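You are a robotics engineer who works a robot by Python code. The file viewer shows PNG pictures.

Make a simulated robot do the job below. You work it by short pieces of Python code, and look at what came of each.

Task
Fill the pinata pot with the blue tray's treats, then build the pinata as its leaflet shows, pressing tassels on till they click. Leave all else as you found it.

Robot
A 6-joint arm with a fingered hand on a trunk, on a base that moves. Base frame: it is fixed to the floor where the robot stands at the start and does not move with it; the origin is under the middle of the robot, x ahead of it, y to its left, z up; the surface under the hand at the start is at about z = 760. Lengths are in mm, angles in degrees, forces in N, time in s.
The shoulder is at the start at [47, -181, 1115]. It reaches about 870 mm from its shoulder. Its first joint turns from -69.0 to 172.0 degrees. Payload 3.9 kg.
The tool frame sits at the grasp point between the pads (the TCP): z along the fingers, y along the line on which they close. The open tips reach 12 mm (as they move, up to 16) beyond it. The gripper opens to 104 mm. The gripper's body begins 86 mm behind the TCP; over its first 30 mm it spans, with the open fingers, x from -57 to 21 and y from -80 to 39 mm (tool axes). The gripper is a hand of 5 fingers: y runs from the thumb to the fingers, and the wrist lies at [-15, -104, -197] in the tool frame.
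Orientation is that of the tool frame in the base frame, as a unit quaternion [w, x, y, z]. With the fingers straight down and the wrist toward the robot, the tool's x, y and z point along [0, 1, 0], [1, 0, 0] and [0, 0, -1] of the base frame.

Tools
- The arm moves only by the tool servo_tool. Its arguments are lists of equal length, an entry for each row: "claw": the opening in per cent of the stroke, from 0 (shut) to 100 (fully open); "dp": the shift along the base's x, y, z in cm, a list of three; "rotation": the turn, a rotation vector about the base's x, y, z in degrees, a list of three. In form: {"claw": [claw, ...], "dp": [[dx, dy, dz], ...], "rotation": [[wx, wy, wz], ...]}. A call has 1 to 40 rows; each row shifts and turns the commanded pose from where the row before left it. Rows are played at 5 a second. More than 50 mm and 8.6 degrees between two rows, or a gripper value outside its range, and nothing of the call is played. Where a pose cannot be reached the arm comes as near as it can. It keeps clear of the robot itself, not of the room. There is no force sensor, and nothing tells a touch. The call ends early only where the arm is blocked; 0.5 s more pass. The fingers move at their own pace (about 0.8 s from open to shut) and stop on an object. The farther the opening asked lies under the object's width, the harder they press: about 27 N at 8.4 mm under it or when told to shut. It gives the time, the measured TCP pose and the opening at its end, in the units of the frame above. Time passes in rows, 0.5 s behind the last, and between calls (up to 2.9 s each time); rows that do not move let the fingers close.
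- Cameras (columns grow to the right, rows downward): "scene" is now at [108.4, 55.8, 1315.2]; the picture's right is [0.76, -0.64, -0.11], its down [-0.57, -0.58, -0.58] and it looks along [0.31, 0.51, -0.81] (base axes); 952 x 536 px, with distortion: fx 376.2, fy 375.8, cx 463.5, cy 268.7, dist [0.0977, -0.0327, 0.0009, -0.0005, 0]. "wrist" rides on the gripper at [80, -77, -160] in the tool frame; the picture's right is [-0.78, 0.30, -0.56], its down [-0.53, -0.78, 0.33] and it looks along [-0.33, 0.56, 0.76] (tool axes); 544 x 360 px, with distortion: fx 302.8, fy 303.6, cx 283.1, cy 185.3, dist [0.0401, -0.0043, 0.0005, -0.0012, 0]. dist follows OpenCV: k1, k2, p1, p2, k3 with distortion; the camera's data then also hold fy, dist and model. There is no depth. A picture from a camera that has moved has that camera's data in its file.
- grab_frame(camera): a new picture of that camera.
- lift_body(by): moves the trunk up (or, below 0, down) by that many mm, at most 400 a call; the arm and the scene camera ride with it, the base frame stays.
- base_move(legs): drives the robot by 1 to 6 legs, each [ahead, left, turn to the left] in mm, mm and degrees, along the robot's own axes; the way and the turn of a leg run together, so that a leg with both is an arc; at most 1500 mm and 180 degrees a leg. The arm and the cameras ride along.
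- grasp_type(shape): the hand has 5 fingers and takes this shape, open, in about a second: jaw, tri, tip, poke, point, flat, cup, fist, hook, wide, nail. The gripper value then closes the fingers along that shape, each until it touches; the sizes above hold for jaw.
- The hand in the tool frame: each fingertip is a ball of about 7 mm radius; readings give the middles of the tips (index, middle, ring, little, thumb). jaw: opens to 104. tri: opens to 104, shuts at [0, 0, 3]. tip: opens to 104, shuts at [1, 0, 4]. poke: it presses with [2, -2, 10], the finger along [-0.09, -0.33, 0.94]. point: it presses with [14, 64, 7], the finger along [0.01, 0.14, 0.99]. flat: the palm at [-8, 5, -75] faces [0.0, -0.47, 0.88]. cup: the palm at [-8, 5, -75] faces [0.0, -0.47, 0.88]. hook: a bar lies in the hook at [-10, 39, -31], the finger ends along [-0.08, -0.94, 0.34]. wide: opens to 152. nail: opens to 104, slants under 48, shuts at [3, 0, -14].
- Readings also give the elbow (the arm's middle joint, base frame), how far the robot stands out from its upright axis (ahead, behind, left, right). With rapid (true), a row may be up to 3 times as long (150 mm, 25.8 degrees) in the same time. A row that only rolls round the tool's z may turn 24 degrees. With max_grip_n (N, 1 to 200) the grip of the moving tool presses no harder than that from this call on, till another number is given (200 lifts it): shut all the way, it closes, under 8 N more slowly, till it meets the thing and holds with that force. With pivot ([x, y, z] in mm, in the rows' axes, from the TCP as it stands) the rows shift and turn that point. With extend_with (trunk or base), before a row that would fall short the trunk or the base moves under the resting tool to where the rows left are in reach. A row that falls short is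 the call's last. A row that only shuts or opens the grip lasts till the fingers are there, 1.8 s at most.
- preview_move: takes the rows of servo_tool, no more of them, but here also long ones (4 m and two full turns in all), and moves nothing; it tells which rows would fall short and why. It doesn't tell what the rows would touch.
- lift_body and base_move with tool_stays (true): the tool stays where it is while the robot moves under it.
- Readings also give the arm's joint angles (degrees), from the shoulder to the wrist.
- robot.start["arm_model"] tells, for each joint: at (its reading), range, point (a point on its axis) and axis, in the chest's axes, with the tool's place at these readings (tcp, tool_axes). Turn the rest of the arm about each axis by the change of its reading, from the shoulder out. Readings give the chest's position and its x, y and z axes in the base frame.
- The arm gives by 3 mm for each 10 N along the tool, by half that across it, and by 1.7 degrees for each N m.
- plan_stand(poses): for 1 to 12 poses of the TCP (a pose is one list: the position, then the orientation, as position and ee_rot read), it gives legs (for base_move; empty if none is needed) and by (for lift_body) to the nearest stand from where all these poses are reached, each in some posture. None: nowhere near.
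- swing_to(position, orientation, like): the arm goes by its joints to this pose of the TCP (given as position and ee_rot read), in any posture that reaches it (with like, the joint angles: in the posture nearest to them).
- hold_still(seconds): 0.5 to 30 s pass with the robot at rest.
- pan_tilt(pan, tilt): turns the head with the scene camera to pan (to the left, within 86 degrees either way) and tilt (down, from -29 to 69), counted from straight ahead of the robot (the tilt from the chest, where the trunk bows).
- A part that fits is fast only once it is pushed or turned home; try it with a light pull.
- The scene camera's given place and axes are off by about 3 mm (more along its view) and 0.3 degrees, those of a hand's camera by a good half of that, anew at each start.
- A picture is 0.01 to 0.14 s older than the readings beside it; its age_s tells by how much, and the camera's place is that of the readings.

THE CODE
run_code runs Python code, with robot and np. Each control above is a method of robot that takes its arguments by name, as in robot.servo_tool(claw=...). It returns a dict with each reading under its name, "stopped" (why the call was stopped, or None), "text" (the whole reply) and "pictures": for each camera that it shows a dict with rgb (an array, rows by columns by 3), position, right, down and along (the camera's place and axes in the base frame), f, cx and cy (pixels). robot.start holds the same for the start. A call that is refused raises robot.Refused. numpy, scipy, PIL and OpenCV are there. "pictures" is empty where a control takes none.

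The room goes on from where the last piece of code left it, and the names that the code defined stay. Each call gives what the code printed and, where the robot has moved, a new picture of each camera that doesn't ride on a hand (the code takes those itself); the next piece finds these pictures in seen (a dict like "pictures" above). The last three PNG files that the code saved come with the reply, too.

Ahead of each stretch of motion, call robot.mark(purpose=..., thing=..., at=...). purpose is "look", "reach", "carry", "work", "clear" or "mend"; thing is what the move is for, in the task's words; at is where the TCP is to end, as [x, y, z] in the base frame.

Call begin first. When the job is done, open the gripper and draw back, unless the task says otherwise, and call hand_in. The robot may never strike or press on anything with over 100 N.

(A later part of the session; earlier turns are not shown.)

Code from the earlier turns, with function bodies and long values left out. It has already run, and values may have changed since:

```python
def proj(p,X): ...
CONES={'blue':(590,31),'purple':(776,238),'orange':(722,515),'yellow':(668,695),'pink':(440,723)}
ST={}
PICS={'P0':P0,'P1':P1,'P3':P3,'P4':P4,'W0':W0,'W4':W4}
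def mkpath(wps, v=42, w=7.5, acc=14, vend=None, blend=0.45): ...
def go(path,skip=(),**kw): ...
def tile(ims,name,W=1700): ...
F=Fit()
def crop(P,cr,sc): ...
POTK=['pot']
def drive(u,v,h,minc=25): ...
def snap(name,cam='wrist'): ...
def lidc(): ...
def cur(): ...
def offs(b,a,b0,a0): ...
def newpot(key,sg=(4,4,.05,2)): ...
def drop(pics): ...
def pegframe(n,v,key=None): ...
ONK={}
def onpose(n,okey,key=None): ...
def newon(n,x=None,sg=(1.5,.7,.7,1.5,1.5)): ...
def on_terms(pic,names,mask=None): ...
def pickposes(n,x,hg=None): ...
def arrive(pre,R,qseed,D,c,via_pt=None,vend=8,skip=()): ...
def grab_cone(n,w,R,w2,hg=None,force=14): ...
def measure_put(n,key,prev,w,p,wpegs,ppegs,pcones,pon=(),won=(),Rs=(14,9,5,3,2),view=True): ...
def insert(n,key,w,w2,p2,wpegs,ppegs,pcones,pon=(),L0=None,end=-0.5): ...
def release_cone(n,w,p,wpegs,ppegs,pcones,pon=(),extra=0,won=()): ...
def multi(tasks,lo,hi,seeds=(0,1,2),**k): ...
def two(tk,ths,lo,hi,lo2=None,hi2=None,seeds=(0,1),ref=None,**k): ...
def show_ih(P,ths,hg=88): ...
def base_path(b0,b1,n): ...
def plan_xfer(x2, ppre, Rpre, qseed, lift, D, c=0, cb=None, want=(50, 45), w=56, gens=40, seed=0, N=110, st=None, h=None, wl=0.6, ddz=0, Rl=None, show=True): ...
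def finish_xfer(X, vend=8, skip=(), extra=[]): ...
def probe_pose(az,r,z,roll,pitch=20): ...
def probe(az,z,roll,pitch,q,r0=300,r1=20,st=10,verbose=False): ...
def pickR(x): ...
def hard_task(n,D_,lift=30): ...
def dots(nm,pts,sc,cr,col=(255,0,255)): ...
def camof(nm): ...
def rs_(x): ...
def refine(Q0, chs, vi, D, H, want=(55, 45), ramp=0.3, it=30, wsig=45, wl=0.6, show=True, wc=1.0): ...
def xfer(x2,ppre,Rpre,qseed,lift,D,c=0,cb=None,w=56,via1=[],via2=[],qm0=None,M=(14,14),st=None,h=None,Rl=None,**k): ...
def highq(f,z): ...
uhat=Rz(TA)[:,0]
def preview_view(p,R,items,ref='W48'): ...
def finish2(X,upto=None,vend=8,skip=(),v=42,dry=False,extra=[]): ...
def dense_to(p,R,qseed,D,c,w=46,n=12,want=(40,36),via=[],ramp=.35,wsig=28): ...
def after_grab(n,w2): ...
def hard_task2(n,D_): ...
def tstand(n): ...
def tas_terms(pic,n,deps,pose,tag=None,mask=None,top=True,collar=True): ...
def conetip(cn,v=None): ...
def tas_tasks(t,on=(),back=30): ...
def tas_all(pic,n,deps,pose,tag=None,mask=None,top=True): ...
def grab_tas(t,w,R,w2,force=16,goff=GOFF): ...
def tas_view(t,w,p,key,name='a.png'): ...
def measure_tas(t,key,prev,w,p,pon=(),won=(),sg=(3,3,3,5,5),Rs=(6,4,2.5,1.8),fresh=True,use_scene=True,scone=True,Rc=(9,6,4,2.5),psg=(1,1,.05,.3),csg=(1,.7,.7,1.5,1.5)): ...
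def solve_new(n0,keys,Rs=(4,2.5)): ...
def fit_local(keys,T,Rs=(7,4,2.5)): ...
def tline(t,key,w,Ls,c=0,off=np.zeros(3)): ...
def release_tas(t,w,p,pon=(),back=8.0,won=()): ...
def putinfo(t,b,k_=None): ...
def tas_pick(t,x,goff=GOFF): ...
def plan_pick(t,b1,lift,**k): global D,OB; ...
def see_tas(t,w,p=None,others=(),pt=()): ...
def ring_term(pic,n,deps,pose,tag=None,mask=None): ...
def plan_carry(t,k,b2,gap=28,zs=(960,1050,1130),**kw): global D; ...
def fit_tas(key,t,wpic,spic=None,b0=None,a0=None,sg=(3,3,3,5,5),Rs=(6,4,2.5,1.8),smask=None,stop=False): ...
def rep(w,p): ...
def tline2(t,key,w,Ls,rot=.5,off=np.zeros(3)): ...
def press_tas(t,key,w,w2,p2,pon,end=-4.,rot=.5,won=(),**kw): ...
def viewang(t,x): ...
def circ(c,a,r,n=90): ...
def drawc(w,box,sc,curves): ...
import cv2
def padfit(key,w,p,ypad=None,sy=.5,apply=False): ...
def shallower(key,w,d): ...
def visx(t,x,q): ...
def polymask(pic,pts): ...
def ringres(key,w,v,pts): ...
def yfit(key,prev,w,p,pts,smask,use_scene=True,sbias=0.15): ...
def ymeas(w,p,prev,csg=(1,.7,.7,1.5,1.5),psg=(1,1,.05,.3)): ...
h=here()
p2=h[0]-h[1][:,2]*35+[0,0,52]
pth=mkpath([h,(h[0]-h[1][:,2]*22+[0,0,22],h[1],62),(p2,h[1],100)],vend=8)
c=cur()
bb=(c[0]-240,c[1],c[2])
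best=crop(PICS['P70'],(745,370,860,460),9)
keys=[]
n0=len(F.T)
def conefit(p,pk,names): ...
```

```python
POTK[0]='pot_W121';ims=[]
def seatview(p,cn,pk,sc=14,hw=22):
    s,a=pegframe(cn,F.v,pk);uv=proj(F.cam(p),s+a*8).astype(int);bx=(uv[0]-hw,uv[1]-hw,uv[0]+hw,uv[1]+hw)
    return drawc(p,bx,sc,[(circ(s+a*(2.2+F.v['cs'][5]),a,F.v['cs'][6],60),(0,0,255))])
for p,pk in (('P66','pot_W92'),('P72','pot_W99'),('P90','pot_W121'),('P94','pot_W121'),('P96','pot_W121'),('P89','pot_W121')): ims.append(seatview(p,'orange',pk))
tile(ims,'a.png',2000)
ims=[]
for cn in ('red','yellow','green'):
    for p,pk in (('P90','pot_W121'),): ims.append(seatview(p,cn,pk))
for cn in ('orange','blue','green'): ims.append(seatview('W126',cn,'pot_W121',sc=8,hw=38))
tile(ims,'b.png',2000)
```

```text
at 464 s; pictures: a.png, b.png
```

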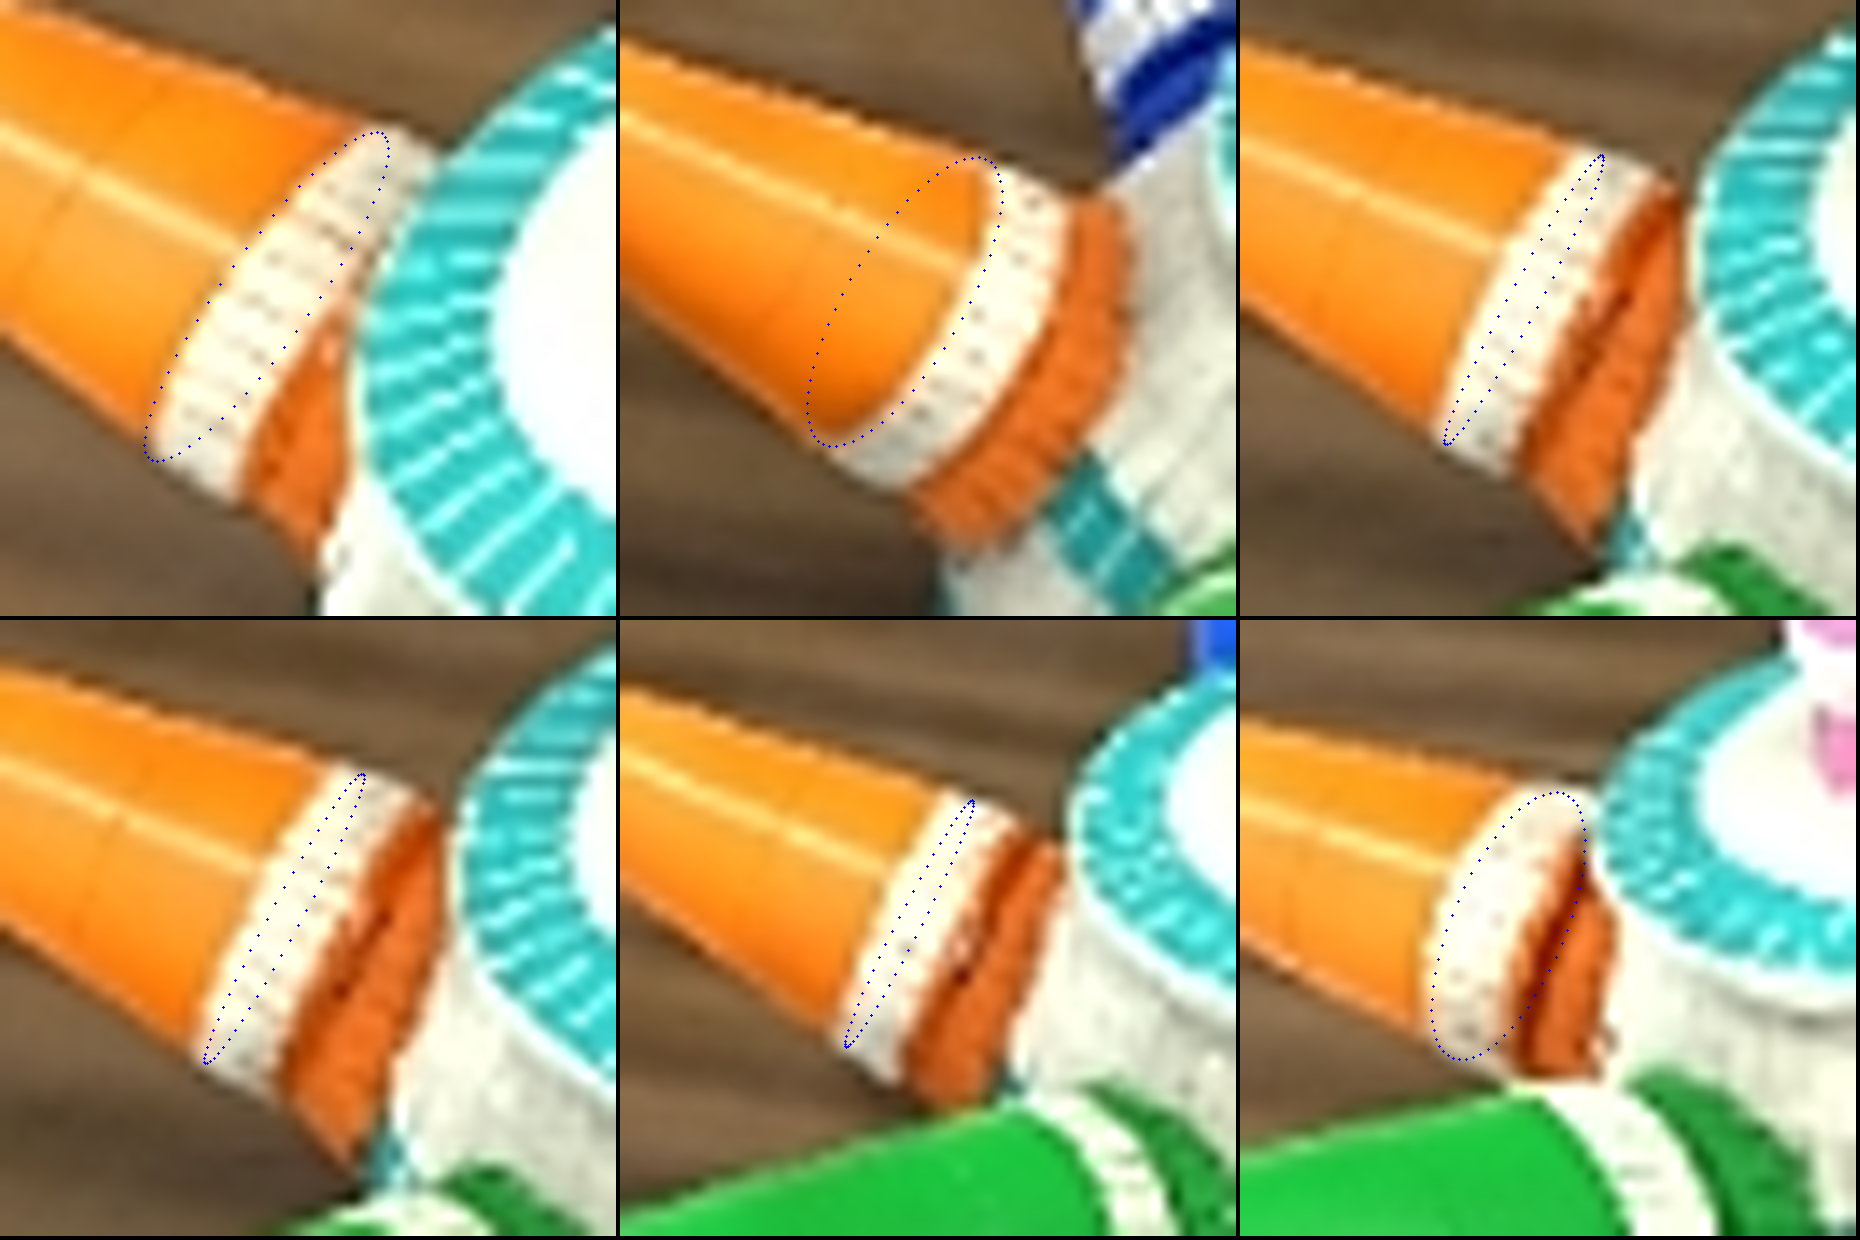

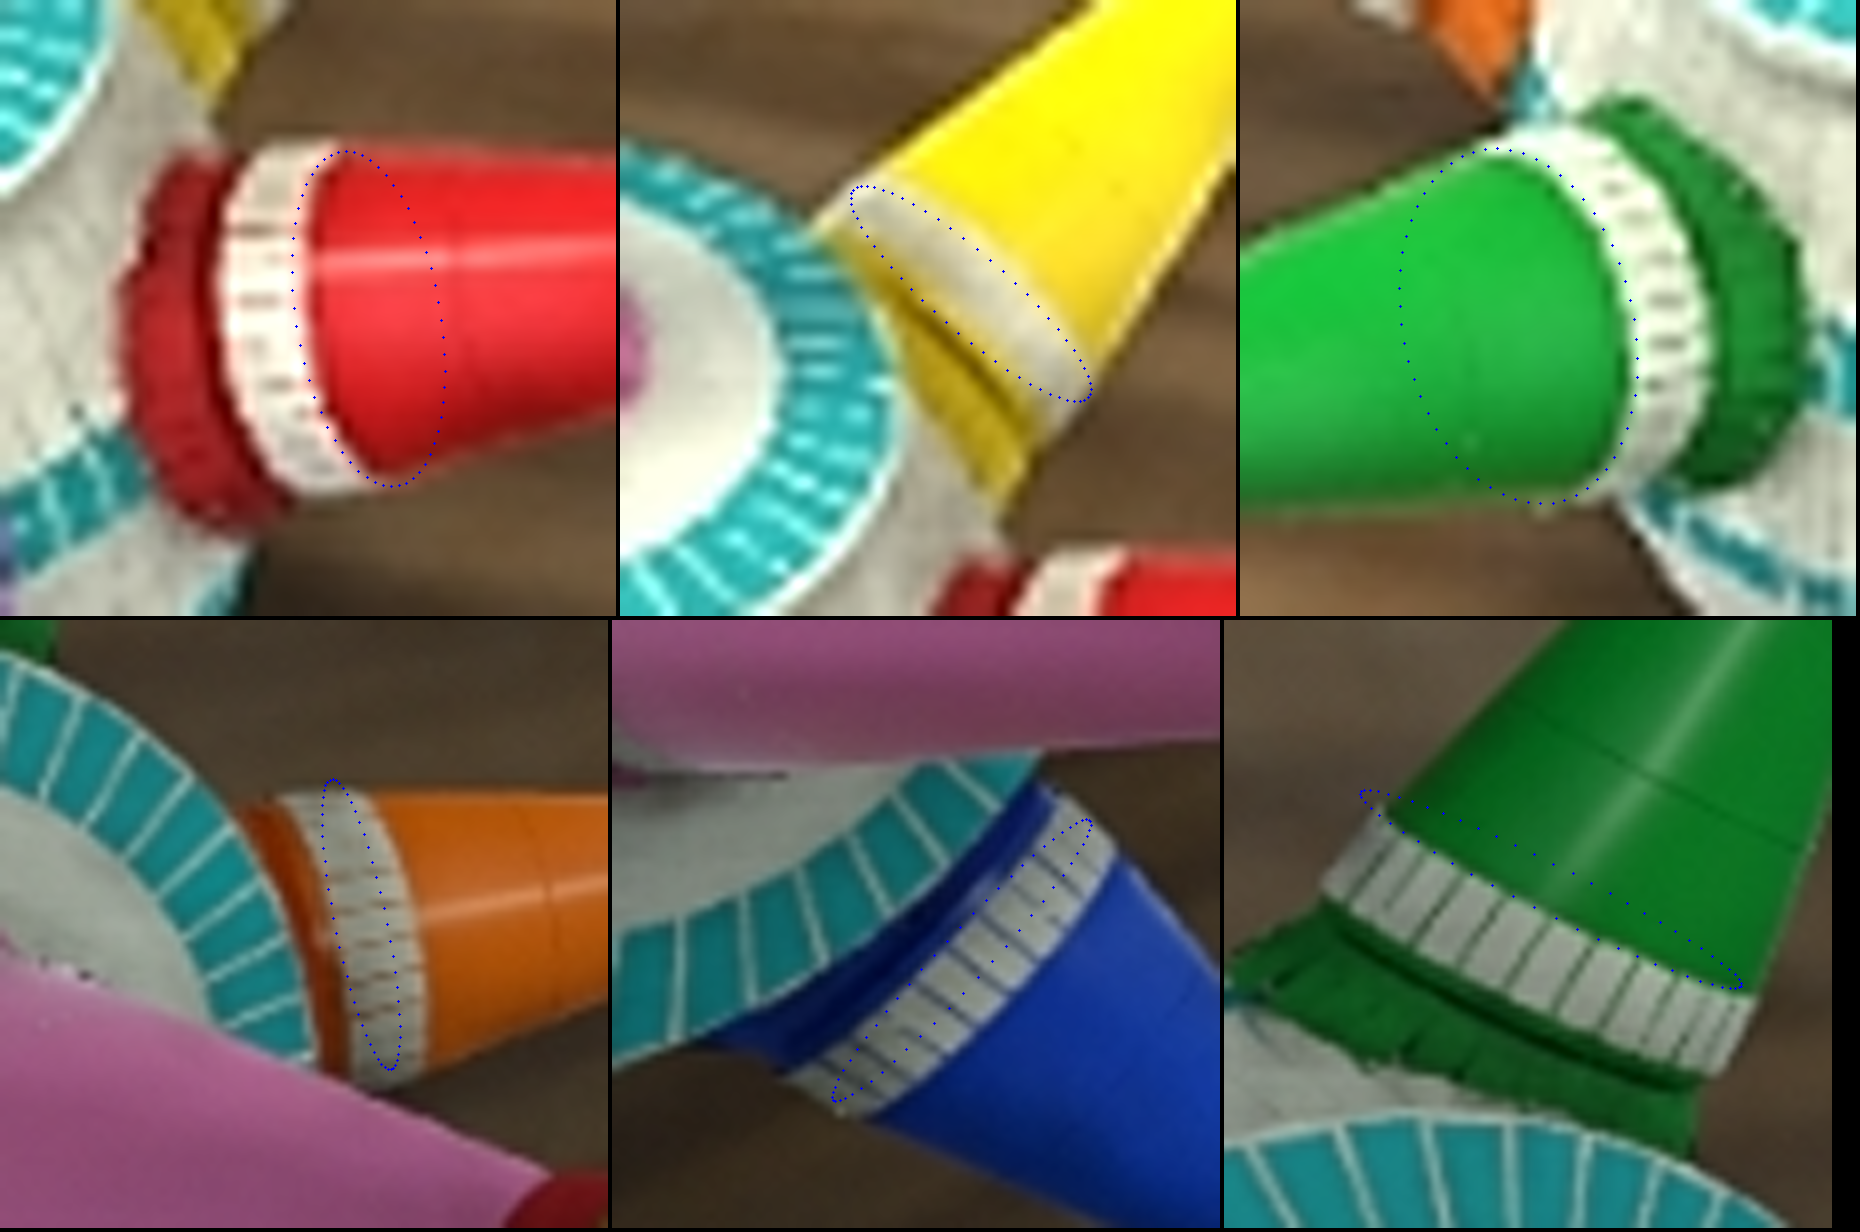

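Request:
hand_in()

```text
Handed in.
```

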